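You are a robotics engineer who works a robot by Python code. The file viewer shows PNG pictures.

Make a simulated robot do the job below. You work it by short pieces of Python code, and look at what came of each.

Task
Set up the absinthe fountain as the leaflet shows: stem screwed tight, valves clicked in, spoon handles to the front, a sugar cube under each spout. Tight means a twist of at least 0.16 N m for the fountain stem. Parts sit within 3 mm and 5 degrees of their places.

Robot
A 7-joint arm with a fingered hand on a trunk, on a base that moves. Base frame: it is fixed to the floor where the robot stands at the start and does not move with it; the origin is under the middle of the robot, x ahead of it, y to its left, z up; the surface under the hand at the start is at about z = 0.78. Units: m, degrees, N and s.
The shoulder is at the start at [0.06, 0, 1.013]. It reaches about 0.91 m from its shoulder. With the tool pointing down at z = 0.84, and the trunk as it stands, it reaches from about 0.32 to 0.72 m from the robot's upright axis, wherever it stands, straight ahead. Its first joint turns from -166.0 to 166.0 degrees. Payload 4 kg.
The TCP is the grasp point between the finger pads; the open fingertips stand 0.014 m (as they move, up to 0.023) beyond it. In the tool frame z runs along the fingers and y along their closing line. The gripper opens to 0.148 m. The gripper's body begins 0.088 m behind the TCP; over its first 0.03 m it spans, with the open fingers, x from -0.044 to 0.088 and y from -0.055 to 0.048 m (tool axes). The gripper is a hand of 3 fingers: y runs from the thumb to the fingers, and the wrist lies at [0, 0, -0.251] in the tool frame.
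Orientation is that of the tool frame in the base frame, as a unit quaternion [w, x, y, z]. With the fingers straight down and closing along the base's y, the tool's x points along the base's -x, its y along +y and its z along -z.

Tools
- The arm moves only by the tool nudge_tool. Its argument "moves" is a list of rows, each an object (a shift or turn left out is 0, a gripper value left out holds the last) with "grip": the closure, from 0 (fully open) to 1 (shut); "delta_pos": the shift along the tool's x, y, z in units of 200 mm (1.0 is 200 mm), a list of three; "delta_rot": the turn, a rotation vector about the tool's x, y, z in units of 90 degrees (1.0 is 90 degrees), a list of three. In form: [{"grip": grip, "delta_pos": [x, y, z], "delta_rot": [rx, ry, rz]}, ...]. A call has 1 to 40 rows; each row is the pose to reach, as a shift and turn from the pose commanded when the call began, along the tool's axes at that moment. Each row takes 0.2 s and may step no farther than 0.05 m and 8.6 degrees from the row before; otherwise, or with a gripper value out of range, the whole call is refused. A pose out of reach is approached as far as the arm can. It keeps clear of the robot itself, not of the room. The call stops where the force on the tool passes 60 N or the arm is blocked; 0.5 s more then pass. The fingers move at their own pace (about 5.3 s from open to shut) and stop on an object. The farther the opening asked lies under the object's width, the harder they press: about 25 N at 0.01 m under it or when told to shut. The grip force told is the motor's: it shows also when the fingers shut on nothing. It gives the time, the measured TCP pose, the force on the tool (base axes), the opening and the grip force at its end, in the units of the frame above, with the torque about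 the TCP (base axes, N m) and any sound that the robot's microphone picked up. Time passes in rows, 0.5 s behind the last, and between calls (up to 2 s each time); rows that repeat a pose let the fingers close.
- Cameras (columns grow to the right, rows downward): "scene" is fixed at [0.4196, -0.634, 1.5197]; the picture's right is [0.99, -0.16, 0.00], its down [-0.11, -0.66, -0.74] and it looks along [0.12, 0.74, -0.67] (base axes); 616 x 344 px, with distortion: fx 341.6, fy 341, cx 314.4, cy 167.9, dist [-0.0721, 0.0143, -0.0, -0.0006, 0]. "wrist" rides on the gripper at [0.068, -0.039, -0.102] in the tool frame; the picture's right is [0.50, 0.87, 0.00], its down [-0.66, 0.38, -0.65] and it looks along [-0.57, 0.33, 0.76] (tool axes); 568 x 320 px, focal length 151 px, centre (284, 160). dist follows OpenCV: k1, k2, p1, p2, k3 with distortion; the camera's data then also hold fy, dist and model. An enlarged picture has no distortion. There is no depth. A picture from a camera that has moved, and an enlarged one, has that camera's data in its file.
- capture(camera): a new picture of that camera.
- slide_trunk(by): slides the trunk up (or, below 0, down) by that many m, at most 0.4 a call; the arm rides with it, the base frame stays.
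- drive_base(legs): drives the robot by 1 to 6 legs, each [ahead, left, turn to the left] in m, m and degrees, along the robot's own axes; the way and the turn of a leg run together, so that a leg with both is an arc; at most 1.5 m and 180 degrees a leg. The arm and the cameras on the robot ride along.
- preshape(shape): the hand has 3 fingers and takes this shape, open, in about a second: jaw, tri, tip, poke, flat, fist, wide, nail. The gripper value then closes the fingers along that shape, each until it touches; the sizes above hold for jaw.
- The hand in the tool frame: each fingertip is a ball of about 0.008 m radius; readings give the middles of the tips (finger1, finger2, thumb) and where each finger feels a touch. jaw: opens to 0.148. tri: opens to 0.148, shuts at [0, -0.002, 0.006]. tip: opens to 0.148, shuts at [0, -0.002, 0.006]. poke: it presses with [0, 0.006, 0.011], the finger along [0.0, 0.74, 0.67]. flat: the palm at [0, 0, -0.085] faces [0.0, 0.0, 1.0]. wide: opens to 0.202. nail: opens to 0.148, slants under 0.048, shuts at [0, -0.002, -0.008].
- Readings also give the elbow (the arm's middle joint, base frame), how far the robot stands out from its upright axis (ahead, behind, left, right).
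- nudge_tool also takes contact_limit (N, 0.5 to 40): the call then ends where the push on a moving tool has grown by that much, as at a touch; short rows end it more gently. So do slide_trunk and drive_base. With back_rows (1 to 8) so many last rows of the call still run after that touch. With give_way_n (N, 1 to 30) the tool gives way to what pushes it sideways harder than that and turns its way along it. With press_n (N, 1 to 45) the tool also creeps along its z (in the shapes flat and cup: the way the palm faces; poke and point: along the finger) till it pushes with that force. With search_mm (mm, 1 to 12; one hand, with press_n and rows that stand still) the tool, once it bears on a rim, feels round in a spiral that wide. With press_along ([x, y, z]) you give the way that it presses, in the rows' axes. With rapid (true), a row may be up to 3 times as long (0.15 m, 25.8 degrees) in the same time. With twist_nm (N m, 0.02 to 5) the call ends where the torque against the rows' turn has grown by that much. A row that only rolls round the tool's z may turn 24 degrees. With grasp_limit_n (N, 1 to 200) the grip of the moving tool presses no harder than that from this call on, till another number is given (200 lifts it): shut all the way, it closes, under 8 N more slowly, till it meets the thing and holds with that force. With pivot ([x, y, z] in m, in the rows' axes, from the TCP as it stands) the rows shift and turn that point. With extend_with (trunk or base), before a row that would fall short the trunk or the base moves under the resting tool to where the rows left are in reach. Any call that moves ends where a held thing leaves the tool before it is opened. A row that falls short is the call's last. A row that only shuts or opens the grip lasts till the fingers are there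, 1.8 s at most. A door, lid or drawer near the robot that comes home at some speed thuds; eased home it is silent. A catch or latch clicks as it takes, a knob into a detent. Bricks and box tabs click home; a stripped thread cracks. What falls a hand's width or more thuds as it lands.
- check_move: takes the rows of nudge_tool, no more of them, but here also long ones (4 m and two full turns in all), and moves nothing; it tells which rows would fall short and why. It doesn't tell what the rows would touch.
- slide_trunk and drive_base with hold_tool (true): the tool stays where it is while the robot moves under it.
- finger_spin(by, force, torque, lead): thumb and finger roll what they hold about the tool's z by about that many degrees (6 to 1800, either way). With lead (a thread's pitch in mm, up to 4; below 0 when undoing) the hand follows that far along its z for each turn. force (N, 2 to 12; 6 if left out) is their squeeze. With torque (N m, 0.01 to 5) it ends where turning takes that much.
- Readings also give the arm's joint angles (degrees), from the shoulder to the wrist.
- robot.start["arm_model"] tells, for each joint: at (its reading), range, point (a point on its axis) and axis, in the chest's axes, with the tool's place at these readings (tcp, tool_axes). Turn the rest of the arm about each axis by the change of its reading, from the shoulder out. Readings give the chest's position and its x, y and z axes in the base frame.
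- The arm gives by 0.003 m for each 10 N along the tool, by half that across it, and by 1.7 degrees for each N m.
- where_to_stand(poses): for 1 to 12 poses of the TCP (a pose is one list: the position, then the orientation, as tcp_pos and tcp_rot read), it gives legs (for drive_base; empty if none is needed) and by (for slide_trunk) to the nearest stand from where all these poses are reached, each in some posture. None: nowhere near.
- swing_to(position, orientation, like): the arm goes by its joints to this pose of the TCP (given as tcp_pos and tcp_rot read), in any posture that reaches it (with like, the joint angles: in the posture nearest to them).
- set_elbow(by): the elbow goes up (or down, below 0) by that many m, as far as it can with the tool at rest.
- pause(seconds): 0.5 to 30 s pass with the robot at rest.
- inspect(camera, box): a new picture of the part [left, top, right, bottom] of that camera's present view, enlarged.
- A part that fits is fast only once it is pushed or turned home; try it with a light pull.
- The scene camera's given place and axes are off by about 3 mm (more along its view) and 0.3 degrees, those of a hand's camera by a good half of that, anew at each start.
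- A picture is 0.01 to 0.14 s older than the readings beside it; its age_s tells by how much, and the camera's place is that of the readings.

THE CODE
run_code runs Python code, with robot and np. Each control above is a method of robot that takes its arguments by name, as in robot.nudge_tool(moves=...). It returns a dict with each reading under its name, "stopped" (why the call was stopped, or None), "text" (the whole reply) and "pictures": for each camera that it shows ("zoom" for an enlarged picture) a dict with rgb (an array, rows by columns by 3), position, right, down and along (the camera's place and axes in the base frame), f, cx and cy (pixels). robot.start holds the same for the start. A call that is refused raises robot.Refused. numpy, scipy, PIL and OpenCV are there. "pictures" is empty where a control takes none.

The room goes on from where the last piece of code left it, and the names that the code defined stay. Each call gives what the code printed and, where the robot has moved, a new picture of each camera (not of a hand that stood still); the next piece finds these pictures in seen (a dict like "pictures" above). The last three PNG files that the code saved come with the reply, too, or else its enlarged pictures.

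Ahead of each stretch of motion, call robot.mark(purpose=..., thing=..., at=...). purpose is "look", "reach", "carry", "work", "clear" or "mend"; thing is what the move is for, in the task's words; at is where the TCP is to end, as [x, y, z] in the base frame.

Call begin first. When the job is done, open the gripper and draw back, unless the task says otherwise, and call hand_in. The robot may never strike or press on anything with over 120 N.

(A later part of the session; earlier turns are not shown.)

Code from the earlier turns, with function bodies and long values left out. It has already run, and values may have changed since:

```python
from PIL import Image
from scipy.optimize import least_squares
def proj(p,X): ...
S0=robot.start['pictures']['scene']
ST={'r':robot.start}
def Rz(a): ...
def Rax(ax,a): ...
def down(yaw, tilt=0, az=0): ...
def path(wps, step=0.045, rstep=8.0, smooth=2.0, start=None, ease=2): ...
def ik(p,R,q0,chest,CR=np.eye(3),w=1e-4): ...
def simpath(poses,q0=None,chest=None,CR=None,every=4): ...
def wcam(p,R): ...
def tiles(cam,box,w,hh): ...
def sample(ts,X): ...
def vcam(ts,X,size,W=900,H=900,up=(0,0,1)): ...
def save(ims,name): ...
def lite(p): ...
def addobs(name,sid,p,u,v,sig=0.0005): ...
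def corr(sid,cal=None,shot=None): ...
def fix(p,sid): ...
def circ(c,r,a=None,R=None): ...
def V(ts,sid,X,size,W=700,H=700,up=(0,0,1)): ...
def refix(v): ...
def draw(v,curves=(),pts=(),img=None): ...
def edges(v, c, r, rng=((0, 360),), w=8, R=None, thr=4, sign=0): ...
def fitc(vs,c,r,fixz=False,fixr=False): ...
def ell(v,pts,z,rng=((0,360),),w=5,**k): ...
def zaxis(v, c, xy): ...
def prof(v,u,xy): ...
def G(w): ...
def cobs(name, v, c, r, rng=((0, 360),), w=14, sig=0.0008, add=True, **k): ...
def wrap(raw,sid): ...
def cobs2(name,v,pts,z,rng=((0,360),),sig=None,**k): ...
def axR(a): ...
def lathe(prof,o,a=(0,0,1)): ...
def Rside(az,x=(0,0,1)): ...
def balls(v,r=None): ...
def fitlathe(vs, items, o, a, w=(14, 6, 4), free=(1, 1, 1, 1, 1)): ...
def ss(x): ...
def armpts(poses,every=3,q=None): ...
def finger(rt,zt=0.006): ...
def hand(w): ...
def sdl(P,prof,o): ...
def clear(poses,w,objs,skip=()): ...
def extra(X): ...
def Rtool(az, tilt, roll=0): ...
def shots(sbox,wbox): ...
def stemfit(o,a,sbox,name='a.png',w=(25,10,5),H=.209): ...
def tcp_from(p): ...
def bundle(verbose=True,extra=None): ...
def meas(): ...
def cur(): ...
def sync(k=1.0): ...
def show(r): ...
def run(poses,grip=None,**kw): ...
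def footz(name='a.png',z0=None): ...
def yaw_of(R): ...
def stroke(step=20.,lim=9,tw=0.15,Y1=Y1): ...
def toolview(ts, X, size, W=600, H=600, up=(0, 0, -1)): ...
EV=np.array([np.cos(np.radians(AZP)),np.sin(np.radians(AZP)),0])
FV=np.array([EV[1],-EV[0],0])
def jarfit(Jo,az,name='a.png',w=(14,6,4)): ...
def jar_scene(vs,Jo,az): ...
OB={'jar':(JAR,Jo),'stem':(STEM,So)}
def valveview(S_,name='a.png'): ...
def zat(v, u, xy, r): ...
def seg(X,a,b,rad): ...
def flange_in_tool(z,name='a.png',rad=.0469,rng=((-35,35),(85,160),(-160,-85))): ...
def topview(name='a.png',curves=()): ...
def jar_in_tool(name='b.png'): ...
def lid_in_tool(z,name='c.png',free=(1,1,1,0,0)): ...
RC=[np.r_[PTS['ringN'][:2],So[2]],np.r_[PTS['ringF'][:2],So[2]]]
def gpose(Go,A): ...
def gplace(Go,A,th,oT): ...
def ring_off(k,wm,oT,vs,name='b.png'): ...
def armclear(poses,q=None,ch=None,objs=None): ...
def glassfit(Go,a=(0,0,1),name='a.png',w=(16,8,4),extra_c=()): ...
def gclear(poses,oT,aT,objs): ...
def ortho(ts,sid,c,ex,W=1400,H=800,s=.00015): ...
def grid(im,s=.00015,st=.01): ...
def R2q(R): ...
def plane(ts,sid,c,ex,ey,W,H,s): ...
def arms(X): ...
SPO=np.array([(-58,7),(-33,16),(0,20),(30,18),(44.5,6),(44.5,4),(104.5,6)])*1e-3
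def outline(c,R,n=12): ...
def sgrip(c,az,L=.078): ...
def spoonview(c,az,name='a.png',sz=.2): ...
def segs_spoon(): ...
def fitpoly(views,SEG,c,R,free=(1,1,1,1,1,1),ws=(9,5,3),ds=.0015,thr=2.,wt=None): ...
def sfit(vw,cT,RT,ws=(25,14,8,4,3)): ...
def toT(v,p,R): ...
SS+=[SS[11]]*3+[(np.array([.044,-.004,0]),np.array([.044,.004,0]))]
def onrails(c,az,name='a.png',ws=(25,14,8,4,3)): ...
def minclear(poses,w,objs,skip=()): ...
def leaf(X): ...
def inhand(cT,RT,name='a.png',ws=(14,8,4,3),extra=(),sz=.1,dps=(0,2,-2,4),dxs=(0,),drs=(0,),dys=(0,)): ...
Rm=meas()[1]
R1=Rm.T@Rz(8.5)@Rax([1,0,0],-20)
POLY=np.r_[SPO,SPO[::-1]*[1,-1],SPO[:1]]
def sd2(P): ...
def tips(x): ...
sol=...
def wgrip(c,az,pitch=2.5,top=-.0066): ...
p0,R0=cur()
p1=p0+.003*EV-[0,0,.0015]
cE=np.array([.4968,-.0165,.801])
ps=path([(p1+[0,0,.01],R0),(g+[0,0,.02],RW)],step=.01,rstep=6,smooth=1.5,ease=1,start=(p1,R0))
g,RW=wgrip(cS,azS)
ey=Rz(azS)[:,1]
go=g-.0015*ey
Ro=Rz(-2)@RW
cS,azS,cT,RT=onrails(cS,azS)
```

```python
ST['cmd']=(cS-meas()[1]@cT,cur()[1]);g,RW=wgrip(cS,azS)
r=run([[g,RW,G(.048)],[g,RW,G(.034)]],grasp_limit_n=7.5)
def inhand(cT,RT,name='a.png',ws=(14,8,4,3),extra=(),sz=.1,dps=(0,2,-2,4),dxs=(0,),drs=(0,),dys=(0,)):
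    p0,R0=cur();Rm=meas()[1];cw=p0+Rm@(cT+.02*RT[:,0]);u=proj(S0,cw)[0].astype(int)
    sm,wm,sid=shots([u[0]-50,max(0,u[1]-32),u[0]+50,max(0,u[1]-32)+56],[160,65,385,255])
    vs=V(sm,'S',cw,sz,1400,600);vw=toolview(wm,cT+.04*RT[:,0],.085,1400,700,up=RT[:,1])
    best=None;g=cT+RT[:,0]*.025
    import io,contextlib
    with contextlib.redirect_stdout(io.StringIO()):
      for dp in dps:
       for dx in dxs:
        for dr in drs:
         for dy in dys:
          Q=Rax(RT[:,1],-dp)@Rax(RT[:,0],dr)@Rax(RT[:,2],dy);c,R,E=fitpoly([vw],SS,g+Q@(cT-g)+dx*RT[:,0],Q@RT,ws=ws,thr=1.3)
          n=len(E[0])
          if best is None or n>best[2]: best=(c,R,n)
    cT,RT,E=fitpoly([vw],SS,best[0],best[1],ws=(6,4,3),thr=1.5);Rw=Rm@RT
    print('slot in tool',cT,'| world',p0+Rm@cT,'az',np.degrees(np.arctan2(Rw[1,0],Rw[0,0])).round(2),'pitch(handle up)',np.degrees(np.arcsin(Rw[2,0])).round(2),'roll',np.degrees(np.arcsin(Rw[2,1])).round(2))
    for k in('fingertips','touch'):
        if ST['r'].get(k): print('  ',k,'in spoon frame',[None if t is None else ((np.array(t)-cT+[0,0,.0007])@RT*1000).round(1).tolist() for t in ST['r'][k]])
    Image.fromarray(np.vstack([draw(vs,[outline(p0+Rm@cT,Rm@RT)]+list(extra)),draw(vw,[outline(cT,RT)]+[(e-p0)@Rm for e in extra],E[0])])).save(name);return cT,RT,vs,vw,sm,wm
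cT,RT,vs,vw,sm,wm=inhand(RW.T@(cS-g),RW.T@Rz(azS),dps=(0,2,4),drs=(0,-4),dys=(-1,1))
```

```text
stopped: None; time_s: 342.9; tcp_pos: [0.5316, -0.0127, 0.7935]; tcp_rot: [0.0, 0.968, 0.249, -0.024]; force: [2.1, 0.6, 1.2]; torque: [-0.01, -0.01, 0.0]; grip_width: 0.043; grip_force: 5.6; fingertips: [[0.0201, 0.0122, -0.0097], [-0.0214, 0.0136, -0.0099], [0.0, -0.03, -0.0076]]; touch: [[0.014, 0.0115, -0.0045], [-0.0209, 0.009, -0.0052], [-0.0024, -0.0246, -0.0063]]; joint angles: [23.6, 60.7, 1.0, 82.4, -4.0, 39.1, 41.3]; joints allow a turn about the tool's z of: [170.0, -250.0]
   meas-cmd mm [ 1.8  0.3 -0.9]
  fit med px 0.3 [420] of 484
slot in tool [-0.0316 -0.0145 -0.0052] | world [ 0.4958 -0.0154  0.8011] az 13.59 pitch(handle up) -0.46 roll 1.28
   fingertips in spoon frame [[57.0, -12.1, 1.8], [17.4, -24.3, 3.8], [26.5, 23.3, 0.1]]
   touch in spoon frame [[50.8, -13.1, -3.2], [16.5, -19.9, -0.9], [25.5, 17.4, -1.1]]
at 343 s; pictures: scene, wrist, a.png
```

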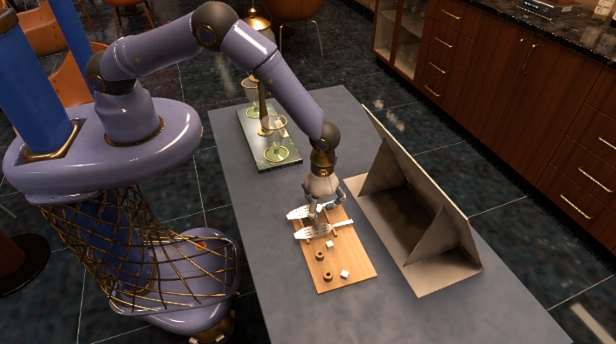

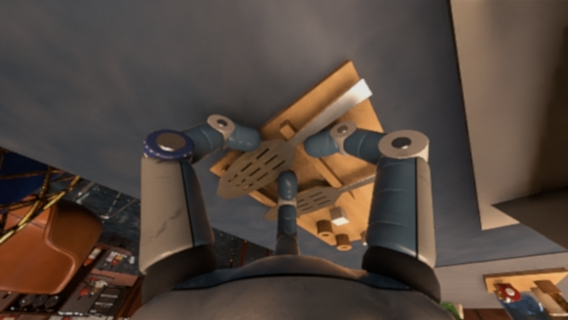

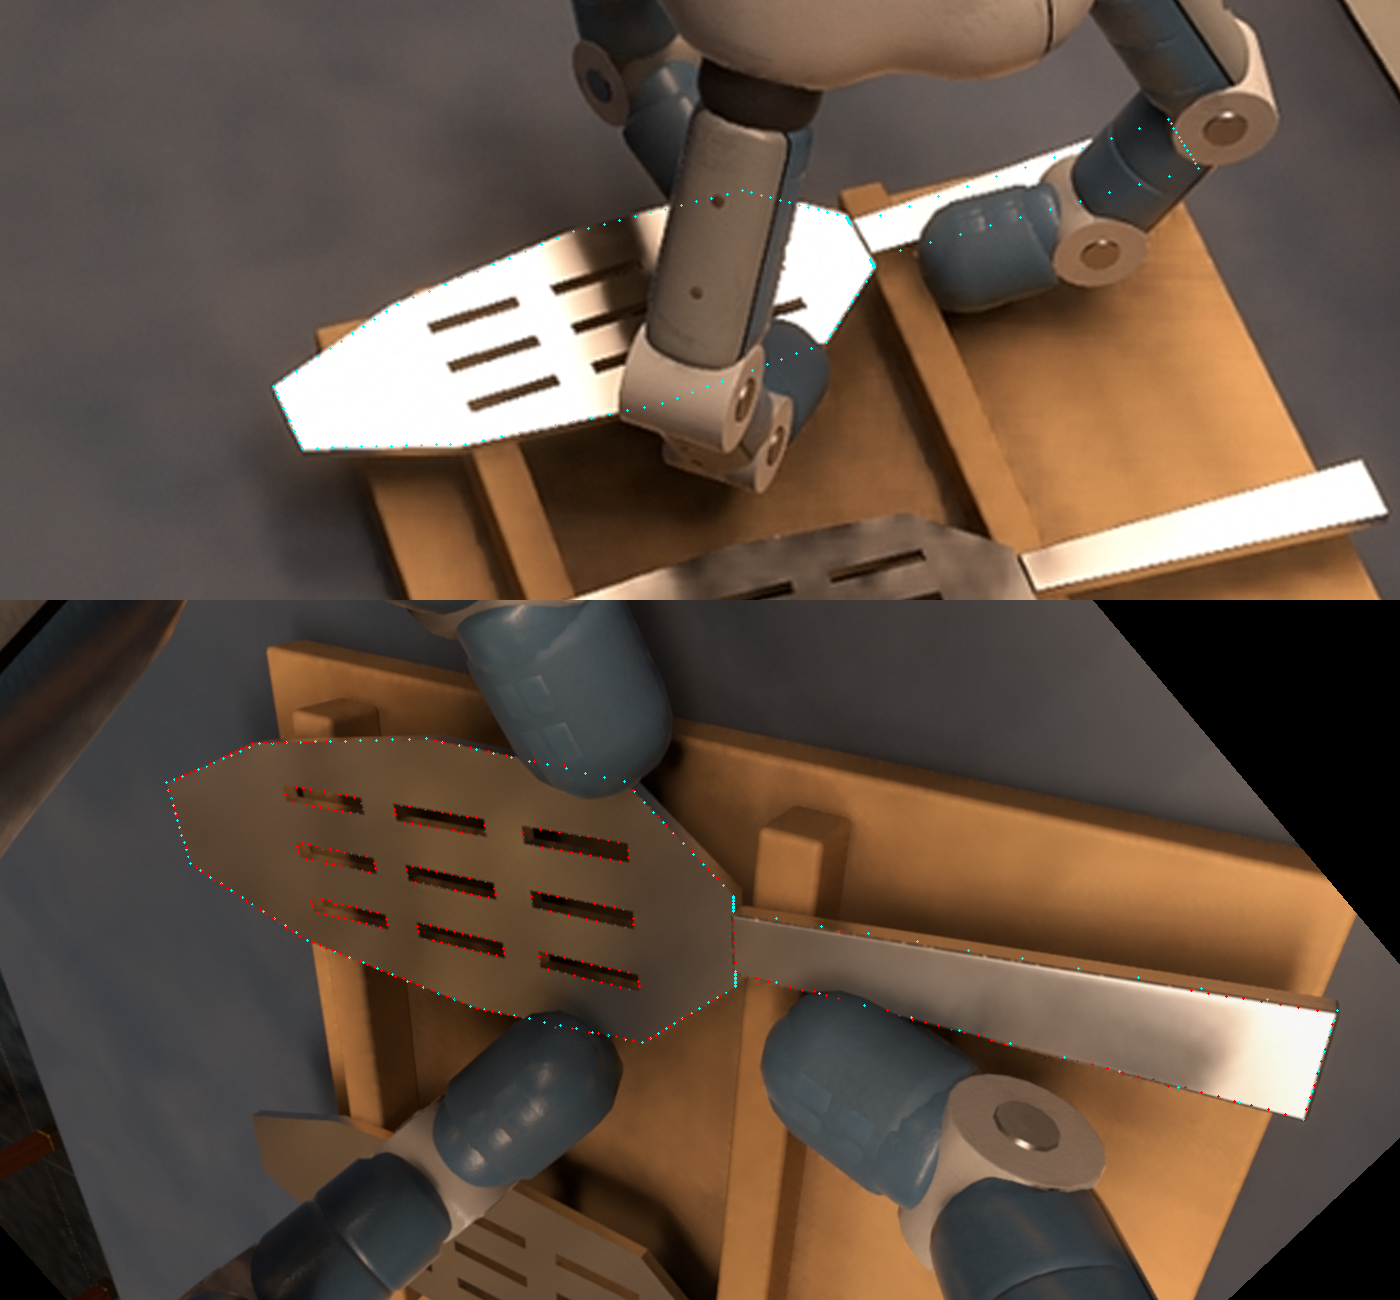

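```python
robot.mark(purpose='carry',thing='spoon',at=(RC[1]+.035*FV+[0,0,.128]).tolist())
p0,R0=cur();r=run([[p0+[0,0,z*.001],R0] for z in(1,2,3.5,5,7,9,11,12)])
cT,RT,vs,vw,sm,wm=inhand(cT,RT,dps=(0,2,4,7,10),drs=(0,-4,-8),dys=(-1,2))
```

```text
stopped: None; time_s: 345.0; tcp_pos: [0.5296, -0.0111, 0.8074]; tcp_rot: [0.0, 0.968, 0.249, -0.024]; force: [-0.1, -0.2, 0.3]; torque: [0.0, -0.03, -0.01]; grip_width: 0.0335; grip_force: 1.7; fingertips: [[0.0182, 0.011, -0.0101], [-0.0203, 0.0126, -0.0076], [-0.0001, -0.0266, -0.0083]]; touch: [None, [-0.0195, 0.0075, -0.0014], [-0.0036, -0.0264, -0.0011]]; joint angles: [23.6, 59.0, 1.0, 83.1, -3.9, 40.1, 41.2]; joints allow a turn about the tool's z of: [170.0, -250.0]
   meas-cmd mm [-0.6  1.8  1.2]
  fit med px 0.33 [413] of 484
slot in tool [-0.0313 -0.0151 -0.0036] | world [ 0.4956 -0.0143  0.8117] az 13.29 pitch(handle up) -4.67 roll -1.17
   fingertips in spoon frame [[54.4, -12.0, 7.4], [17.9, -23.8, 3.5], [26.8, 19.4, 5.3]]
   touch in spoon frame [None, [17.5, -18.5, -2.6], [23.7, 18.4, -2.0]]
at 345 s; pictures: scene, wrist, a.png
```

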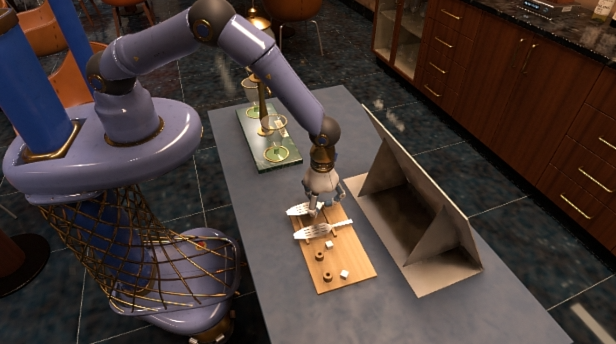

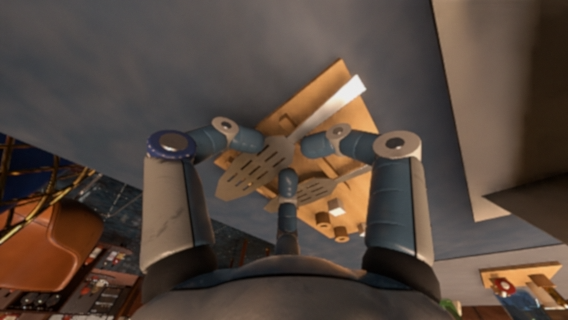

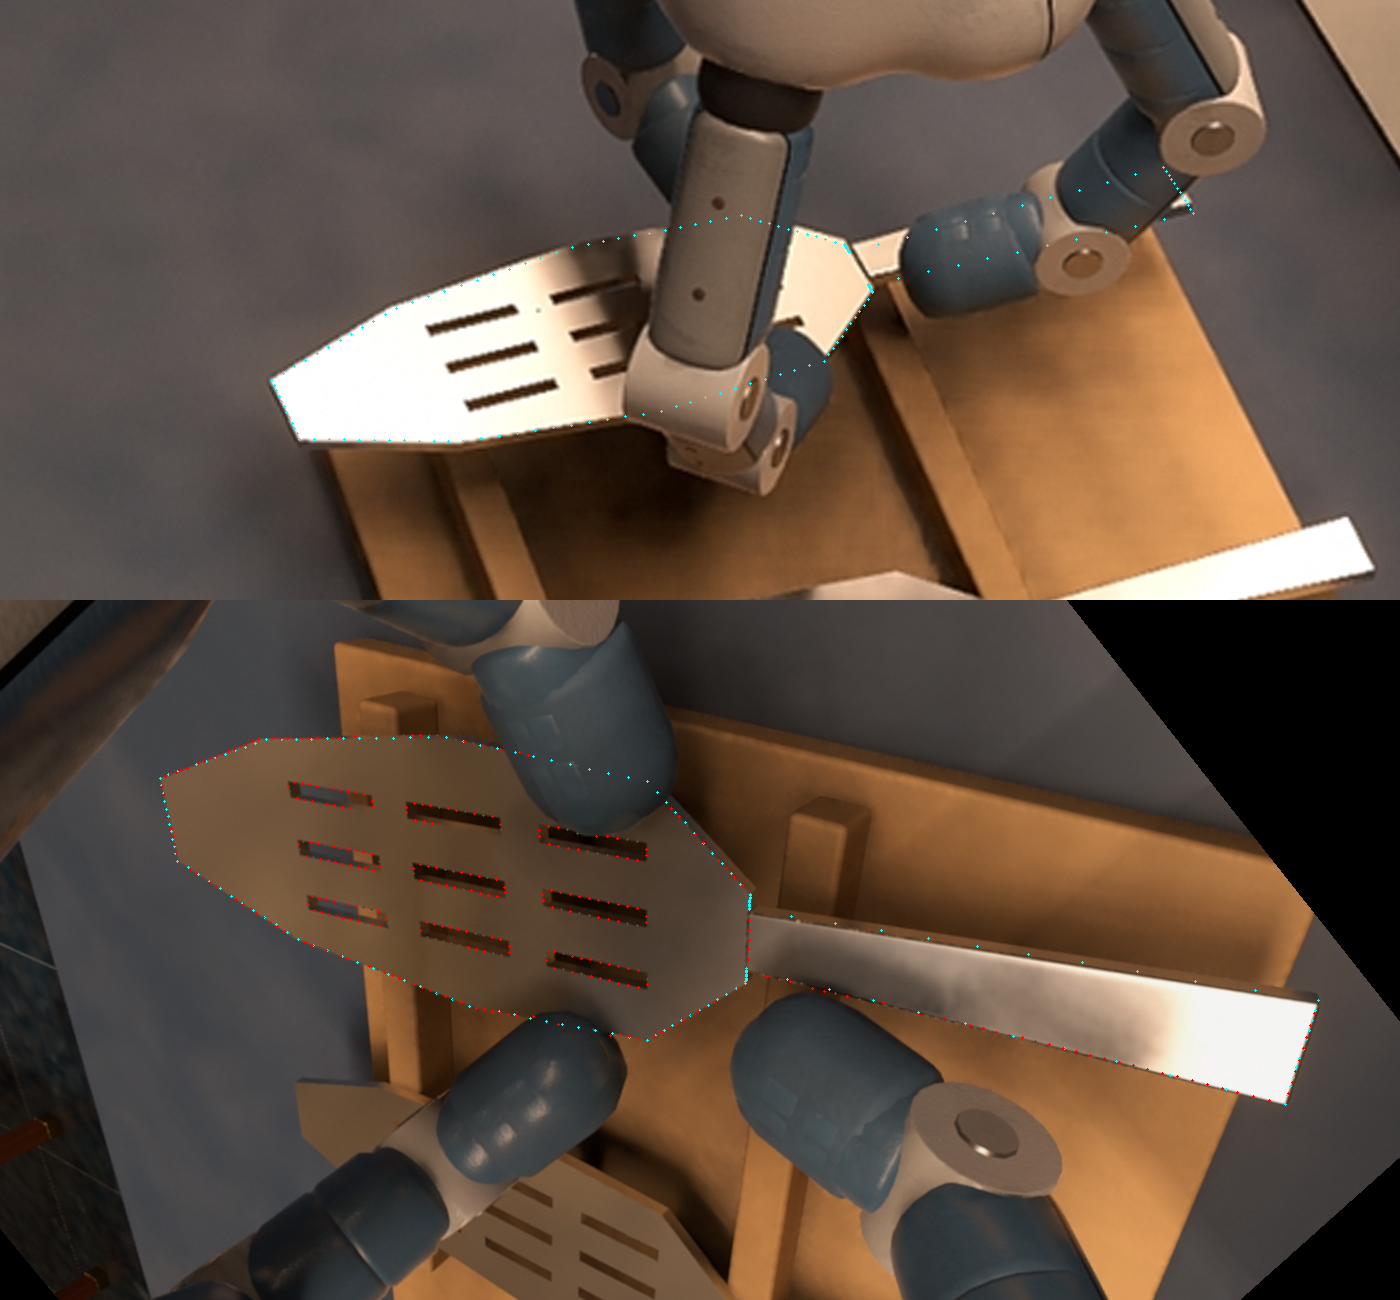

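```python
r=show(robot.pause(seconds=1.5))
cT,RT,vs,vw,sm,wm=inhand(cT,RT,dps=(0,2,-2),drs=(0,))
```

```text
stopped: None; time_s: 346.5; tcp_pos: [0.5297, -0.0111, 0.8073]; tcp_rot: [0.0, 0.968, 0.249, -0.024]; force: [0.3, 0.3, -0.4]; mean force: [-0.17, -0.08, -0.81]; torque: [-0.01, -0.01, -0.04]; grip_width: 0.034; grip_force: 0.3; fingertips: [[0.0205, 0.012, -0.0086], [-0.0214, 0.0129, -0.008], [-0.0001, -0.0266, -0.0083]]; touch: [None, [-0.021, 0.0079, -0.0005], [-0.0031, -0.0266, -0.0003]]; joint angles: [23.6, 59.1, 1.0, 83.1, -3.9, 40.1, 41.2]
  fit med px 0.34 [407] of 484
slot in tool [-0.0316 -0.0159 -0.0032] | world [ 0.4949 -0.0138  0.8114] az 10.7 pitch(handle up) -4.82 roll -1.73
   fingertips in spoon frame [[58.0, -10.4, 6.5], [18.5, -24.3, 4.1], [26.4, 19.8, 5.9]]
   touch in spoon frame [None, [17.6, -19.2, -3.3], [23.9, 19.1, -2.3]]
at 346 s; pictures: scene, wrist, a.png
```

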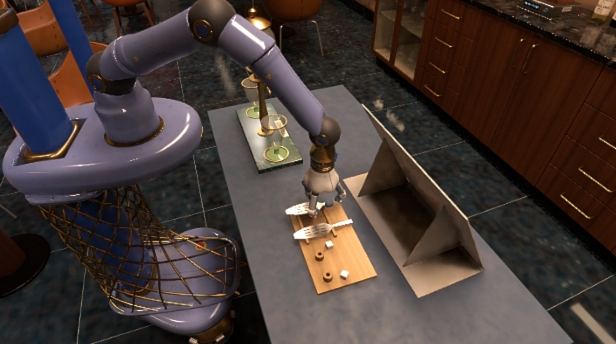

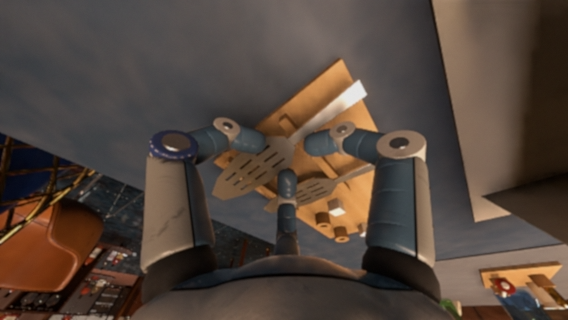

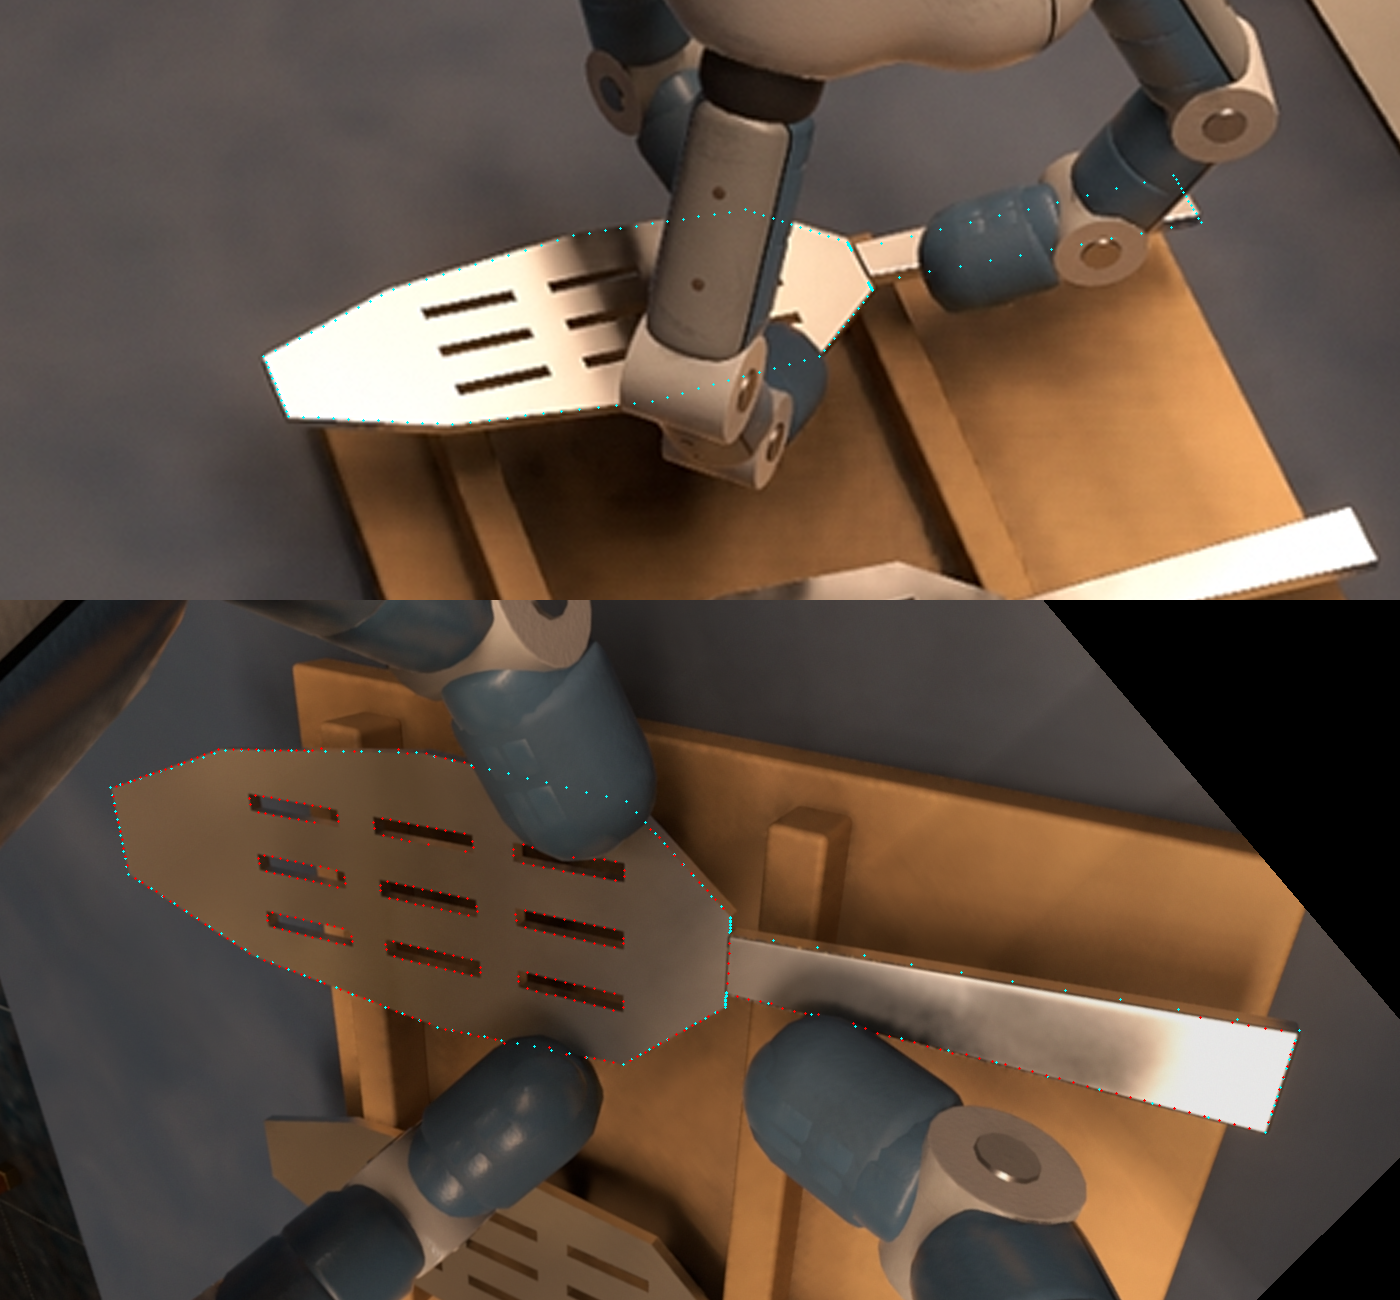

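```python
p0,R0=cur();r=run([[p0,R0,G(.030)]]+[[p0+[0,0,z*.001],R0] for z in(1,3,5,6)],grasp_limit_n=2.5)
cT,RT,vs,vw,sm,wm=inhand(cT,RT,dps=(0,3,-3,6),drs=(0,),dys=(0,3,6))
```

```text
stopped: stopped in row 3: the held thing left the tool; the commanded pose is now the measured one; time_s: 347.3; tcp_pos: [0.5302, -0.0112, 0.8088]; tcp_rot: [0.0, 0.968, 0.249, -0.024]; force: [0.0, -0.4, 0.5]; torque: [-0.01, -0.01, 0.03]; grip_width: 0.0293; grip_force: 0.1; fingertips: [[0.019, 0.0109, -0.0089], [-0.02, 0.0117, -0.0078], [-0.0005, -0.0235, -0.0081]]; joint angles: [23.6, 58.8, 1.0, 83.2, -3.8, 40.2, 41.2]; joints allow a turn about the tool's z of: [170.0, -250.0]
   meas-cmd mm [ 0.1  1.3 -3.7]
  fit med px 0.38 [170] of 484
slot in tool [-0.0362 -0.0141  0.0043] | world [ 0.4915 -0.0163  0.8063] az 10.3 pitch(handle up) -0.37 roll 5.29
   fingertips in spoon frame [[60.7, -5.2, 10.6], [24.0, -18.3, 12.2], [31.3, 21.1, 8.5]]
at 347 s; pictures: scene, wrist, a.png
```

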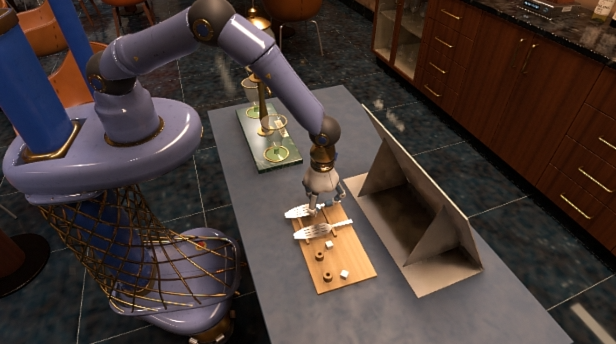

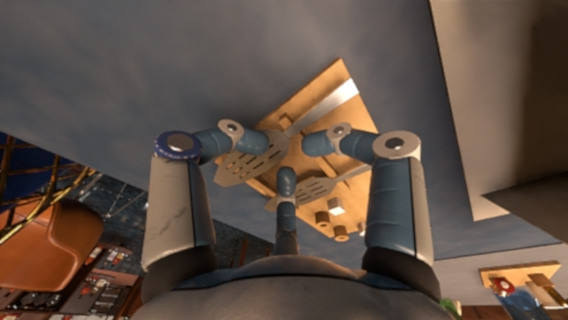

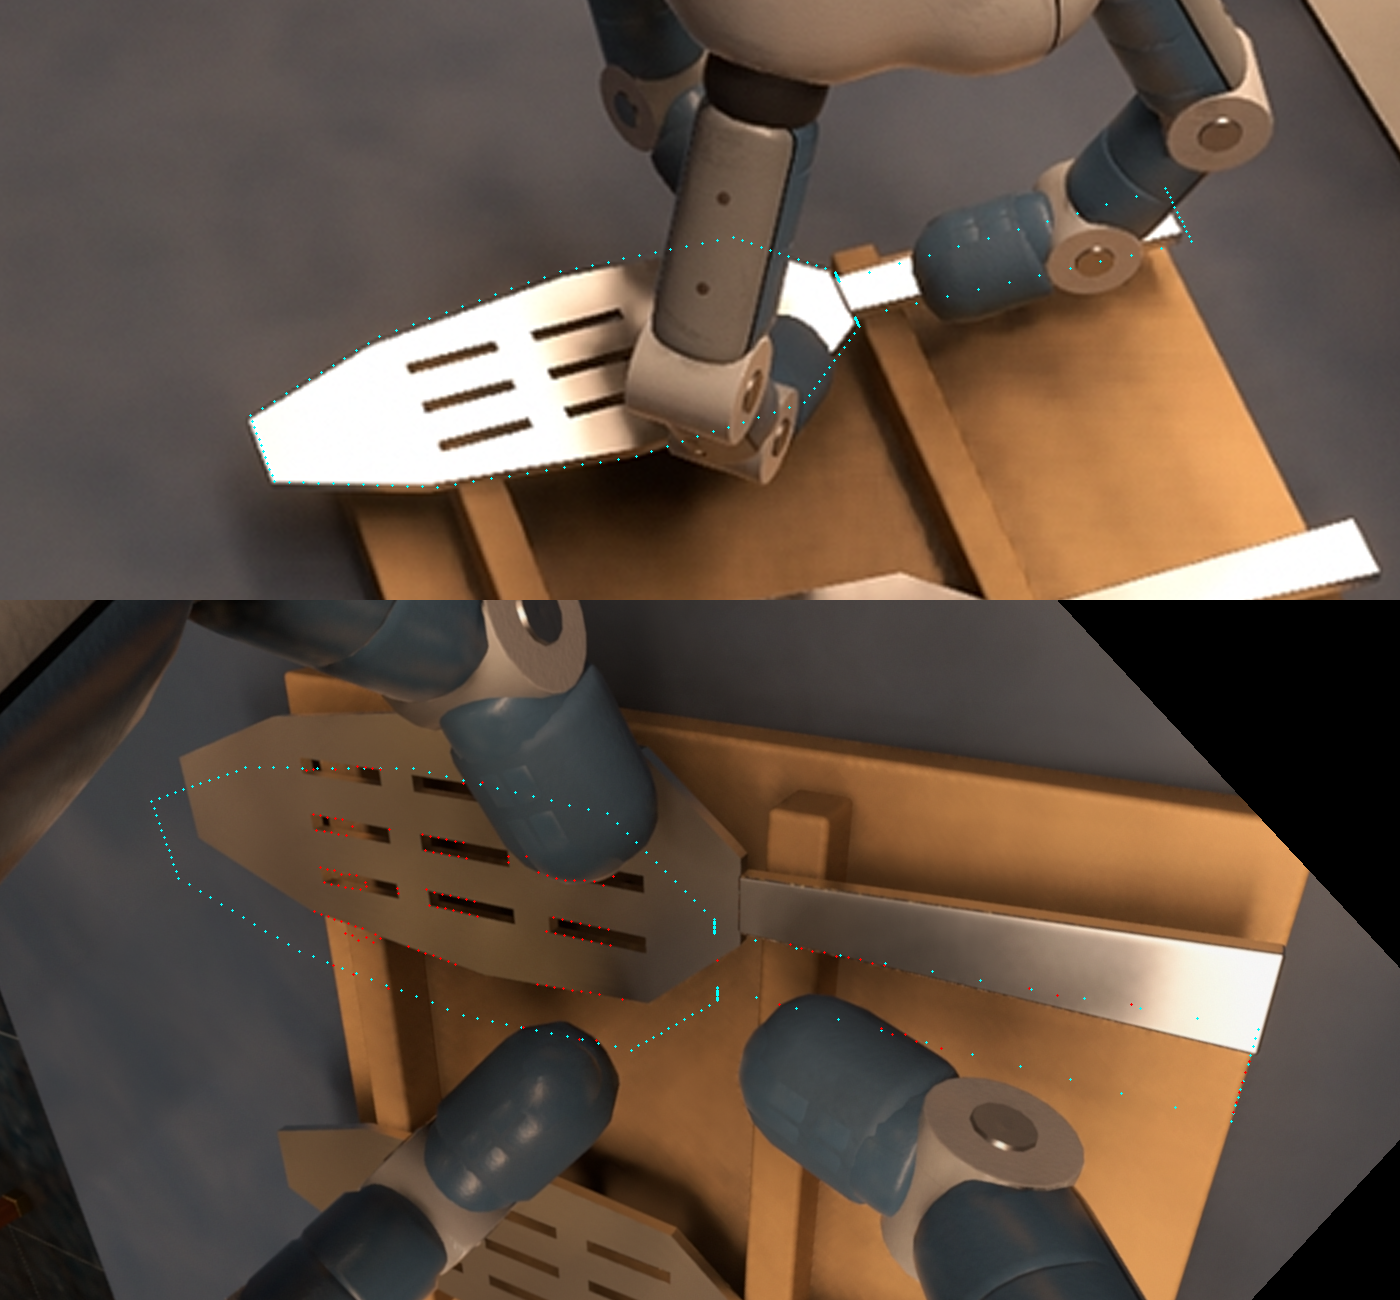

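```python
cS,azS,cT,RT=onrails(np.array([.4915,-.0125,.801]),10.8,ws=(40,25,14,8,4,3))
ST['cmd']=(cS-meas()[1]@cT,cur()[1])
def pgrip(c,az,xp=.0255,gam=16,dz=-.0012,r=.0285):
    # thumb and finger 2 pinch the blade at xp; finger 1 lies over the handle
    Rs=Rz(az);R=Rax(Rs[:,1],-gam)@down(180+az+30);m=np.array([-.433*r,-.25*r,.006+.0007])
    return c+Rs@[xp,0,dz]-R@m,R
g,RW=pgrip(cS,azS);print([((g+RW@[.0285*np.cos(a),.0285*np.sin(a),.0067]-cS)@Rz(azS)*1000).round(1) for a in np.radians([30,150,270])])
p0,R0=cur();h=g+[0,0,.042];Rh=Rax(Rz(azS)[:,1],-8)@down(180+azS+30)
ps=path([(p0+[0,0,.012],R0),(h,Rh)],step=.012,rstep=6,smooth=1.5,ease=1);clear(ps,.148,OB);armclear(ps);assert minclear(ps[-1:],.148,OB)>.012
robot.mark(purpose='mend',thing='spoon',at=h.tolist())
r=run(ps);r=show(robot.preshape(shape='jaw'))
robot.mark(purpose='reach',thing='spoon',at=g.tolist())
ps=path([(g+[0,0,.022],RW)],step=.0014,rstep=1,ease=1);r=run(ps,grip=G(.054))
cS,azS,cT,RT=onrails(cS,azS)
```

```text
fit med px 0.56 [315] of 484
  fit med px 0.45 [356] of 484
spoon [ 0.4914 -0.0116  0.801 ] 10.94 in tool [-0.0331 -0.0196  0.0094] tcp implied - cur [ 0.1 -1.5 -0.2]
[array([66.6, -0. , 10.6]), array([ 25.5, -24.7,  -1.2]), array([25.5, 24.7, -1.2])]
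  clearance leaf (0.0515, 0, 'tip0')
  arm clearance (0.106, 0, 'leaf') end q [32. 49. 10. 96. -5. 29. 27.] 0.0
stopped: None; time_s: 348.7; tcp_pos: [0.5278, -0.0027, 0.8534]; tcp_rot: [0.014, 0.934, 0.35, 0.068]; force: [0.3, 0.4, 0.4]; torque: [0.03, 0.0, -0.02]; grip_width: 0.0293; grip_force: 0.0; fingertips: [[0.0203, 0.0105, -0.0079], [-0.02, 0.0117, -0.0078], [0.0005, -0.0231, -0.0071]]; joint angles: [31.8, 48.6, 9.1, 97.0, -4.5, 28.2, 26.7]; joints allow a turn about the tool's z of: [190.0, -240.0]
   meas-cmd mm [-0.3  1.8  1.2]
stopped: None; time_s: 349.6; tcp_pos: [0.5278, -0.0028, 0.8531]; tcp_rot: [0.013, 0.934, 0.35, 0.068]; force: [0.3, -0.8, 0.5]; torque: [-0.02, 0.01, 0.02]; grip_width: 0.1419; grip_force: 0.1; fingertips: [[0.0686, 0.039, 0.0068], [-0.067, 0.0398, 0.0079], [-0.0006, -0.0801, 0.0071]]; joint angles: [31.9, 48.7, 9.1, 96.9, -4.4, 28.4, 26.7]
stopped: None; time_s: 353.1; tcp_pos: [0.5289, -0.0048, 0.8334]; tcp_rot: [0.023, 0.927, 0.348, 0.136]; force: [0.1, 1.1, 0.2]; torque: [0.03, 0.01, -0.04]; grip_width: 0.0526; grip_force: 0.0; fingertips: [[0.0301, 0.0166, 0.0067], [-0.0297, 0.018, 0.0059], [0.0007, -0.035, 0.0063]]; joint angles: [38.9, 50.3, 14.6, 102.3, -3.0, 16.2, 21.3]; joints allow a turn about the tool's z of: [210.0, -240.0]
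   meas-cmd mm [ 0.8 -0.3  1.2]
  fit med px 0.5 [389] of 484
  fit med px 0.2 [376] of 484
spoon [ 0.4914 -0.0116  0.801 ] 10.93 in tool [-0.0377 -0.0228  0.0204] tcp implied - cur [-0.6 -0.8  0.2]
at 353 s; pictures: scene, wrist, a.png
```

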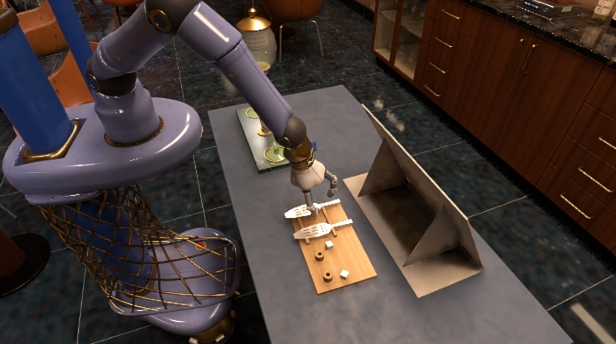

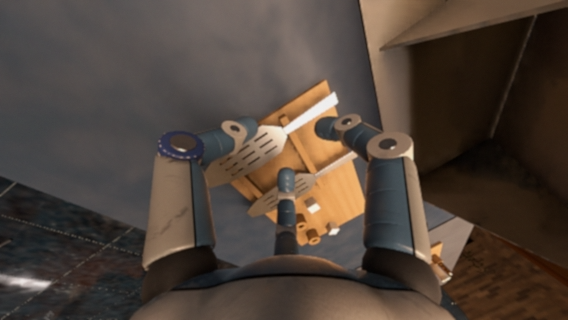

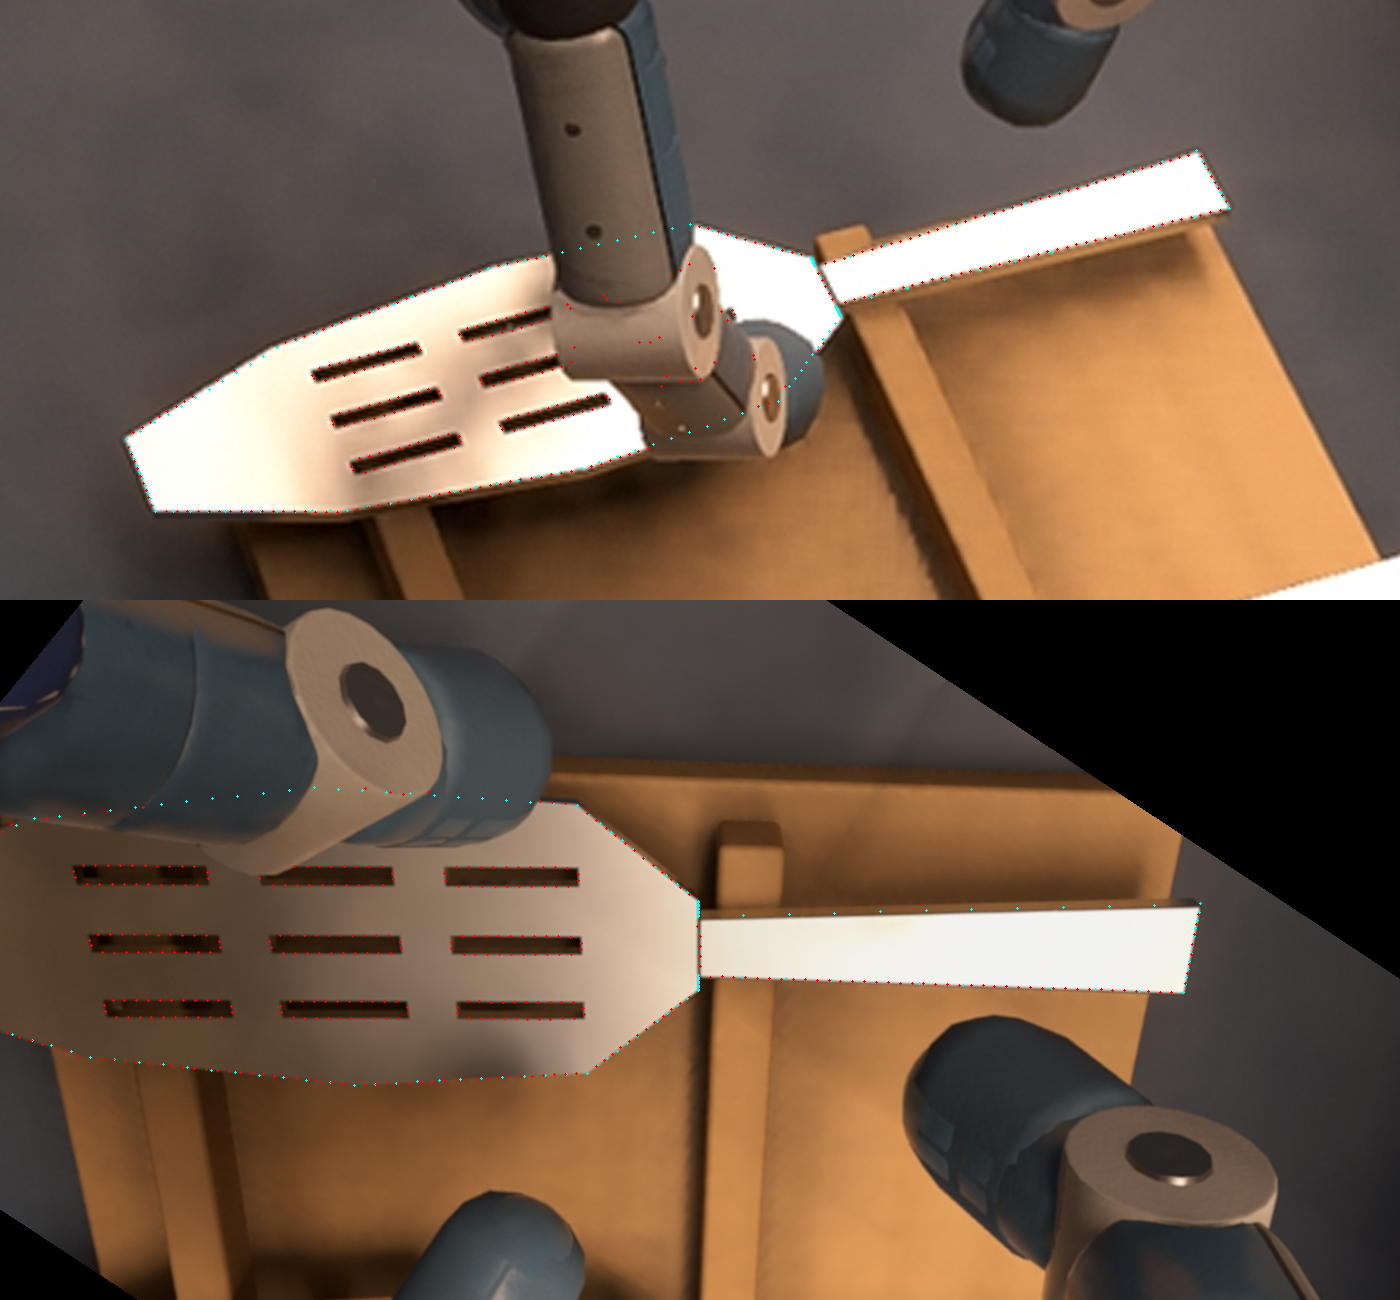

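```python
ST['cmd']=(cS-meas()[1]@cT,cur()[1]);g,RW=pgrip(cS,azS,xp=.025,dz=-.0015)
r=run(path([(g+[0,0,.012],RW),(g,RW)],step=.005,smooth=1,ease=1),contact_limit=1.5)
cS,azS,cT,RT=onrails(cS,azS,'b.png');e=cS-meas()[1]@cT-g;print('err',(e*1000).round(1))
if not r['stopped']:
    ST['cmd']=(g+e,cur()[1]);r=run([[g,RW,G(.033)],[g,RW,G(.033)]]+[[g,RW]]*2,grasp_limit_n=5)
    cT,RT,vs,vw,sm,wm=inhand(RW.T@(cS-g),RW.T@Rz(azS),dps=(0,2,-2),drs=(0,),dys=(-2,0,2),dxs=(0,.002))
```

```text
stopped: None; time_s: 354.8; tcp_pos: [0.5289, -0.0034, 0.8105]; tcp_rot: [0.024, 0.927, 0.347, 0.136]; force: [0.3, -0.2, -0.1]; torque: [0.03, 0.02, 0.01]; grip_width: 0.0526; grip_force: 0.1; fingertips: [[0.0301, 0.0166, 0.0067], [-0.0297, 0.018, 0.0059], [0.0007, -0.035, 0.0063]]; joint angles: [38.6, 53.4, 14.0, 101.5, -3.1, 13.9, 20.9]; joints allow a turn about the tool's z of: [210.0, -250.0]
   meas-cmd mm [1.3 1.2 0.6]
  fit med px 0.53 [390] of 484
  fit med px 0.34 [393] of 484
spoon [ 0.4915 -0.0117  0.801 ] 10.9 in tool [-0.0327 -0.0191 -0.0015] tcp implied - cur [-0.3 -0.4 -0.1]
err [ 0.  -0.1  0.1]
stopped: None; time_s: 356.4; tcp_pos: [0.5287, -0.0031, 0.8096]; tcp_rot: [0.024, 0.927, 0.347, 0.136]; force: [-0.2, -1.3, 0.2]; mean force: [0.1, 0.1, -0.03]; torque: [0.01, 0.01, 0.01]; grip_width: 0.0367; grip_force: 5.0; fingertips: [[0.0159, 0.009, 0.0032], [-0.0226, 0.0158, 0.0049], [0.0006, -0.0257, 0.0054]]; touch: [None, [-0.0208, 0.0111, 0.0064], [-0.0035, -0.0222, 0.0057]]; joint angles: [38.4, 53.5, 14.0, 101.5, -3.1, 13.9, 21.0]; joints allow a turn about the tool's z of: [210.0, -250.0]
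   meas-cmd mm [ 1.1  1.5 -0.3]
  fit med px 0.32 [388] of 484
slot in tool [-0.032  -0.0169 -0.0021] | world [ 0.4935 -0.0123  0.8019] az 12.72 pitch(handle up) 0.39 roll -0.54
   fingertips in spoon frame [[54.1, -0.2, 8.8], [24.9, -24.4, -1.0], [25.8, 23.1, -1.4]]
   touch in spoon frame [None, [24.7, -19.4, -2.6], [24.0, 18.1, -2.2]]
at 356 s; pictures: scene, wrist, b.png, a.png
```

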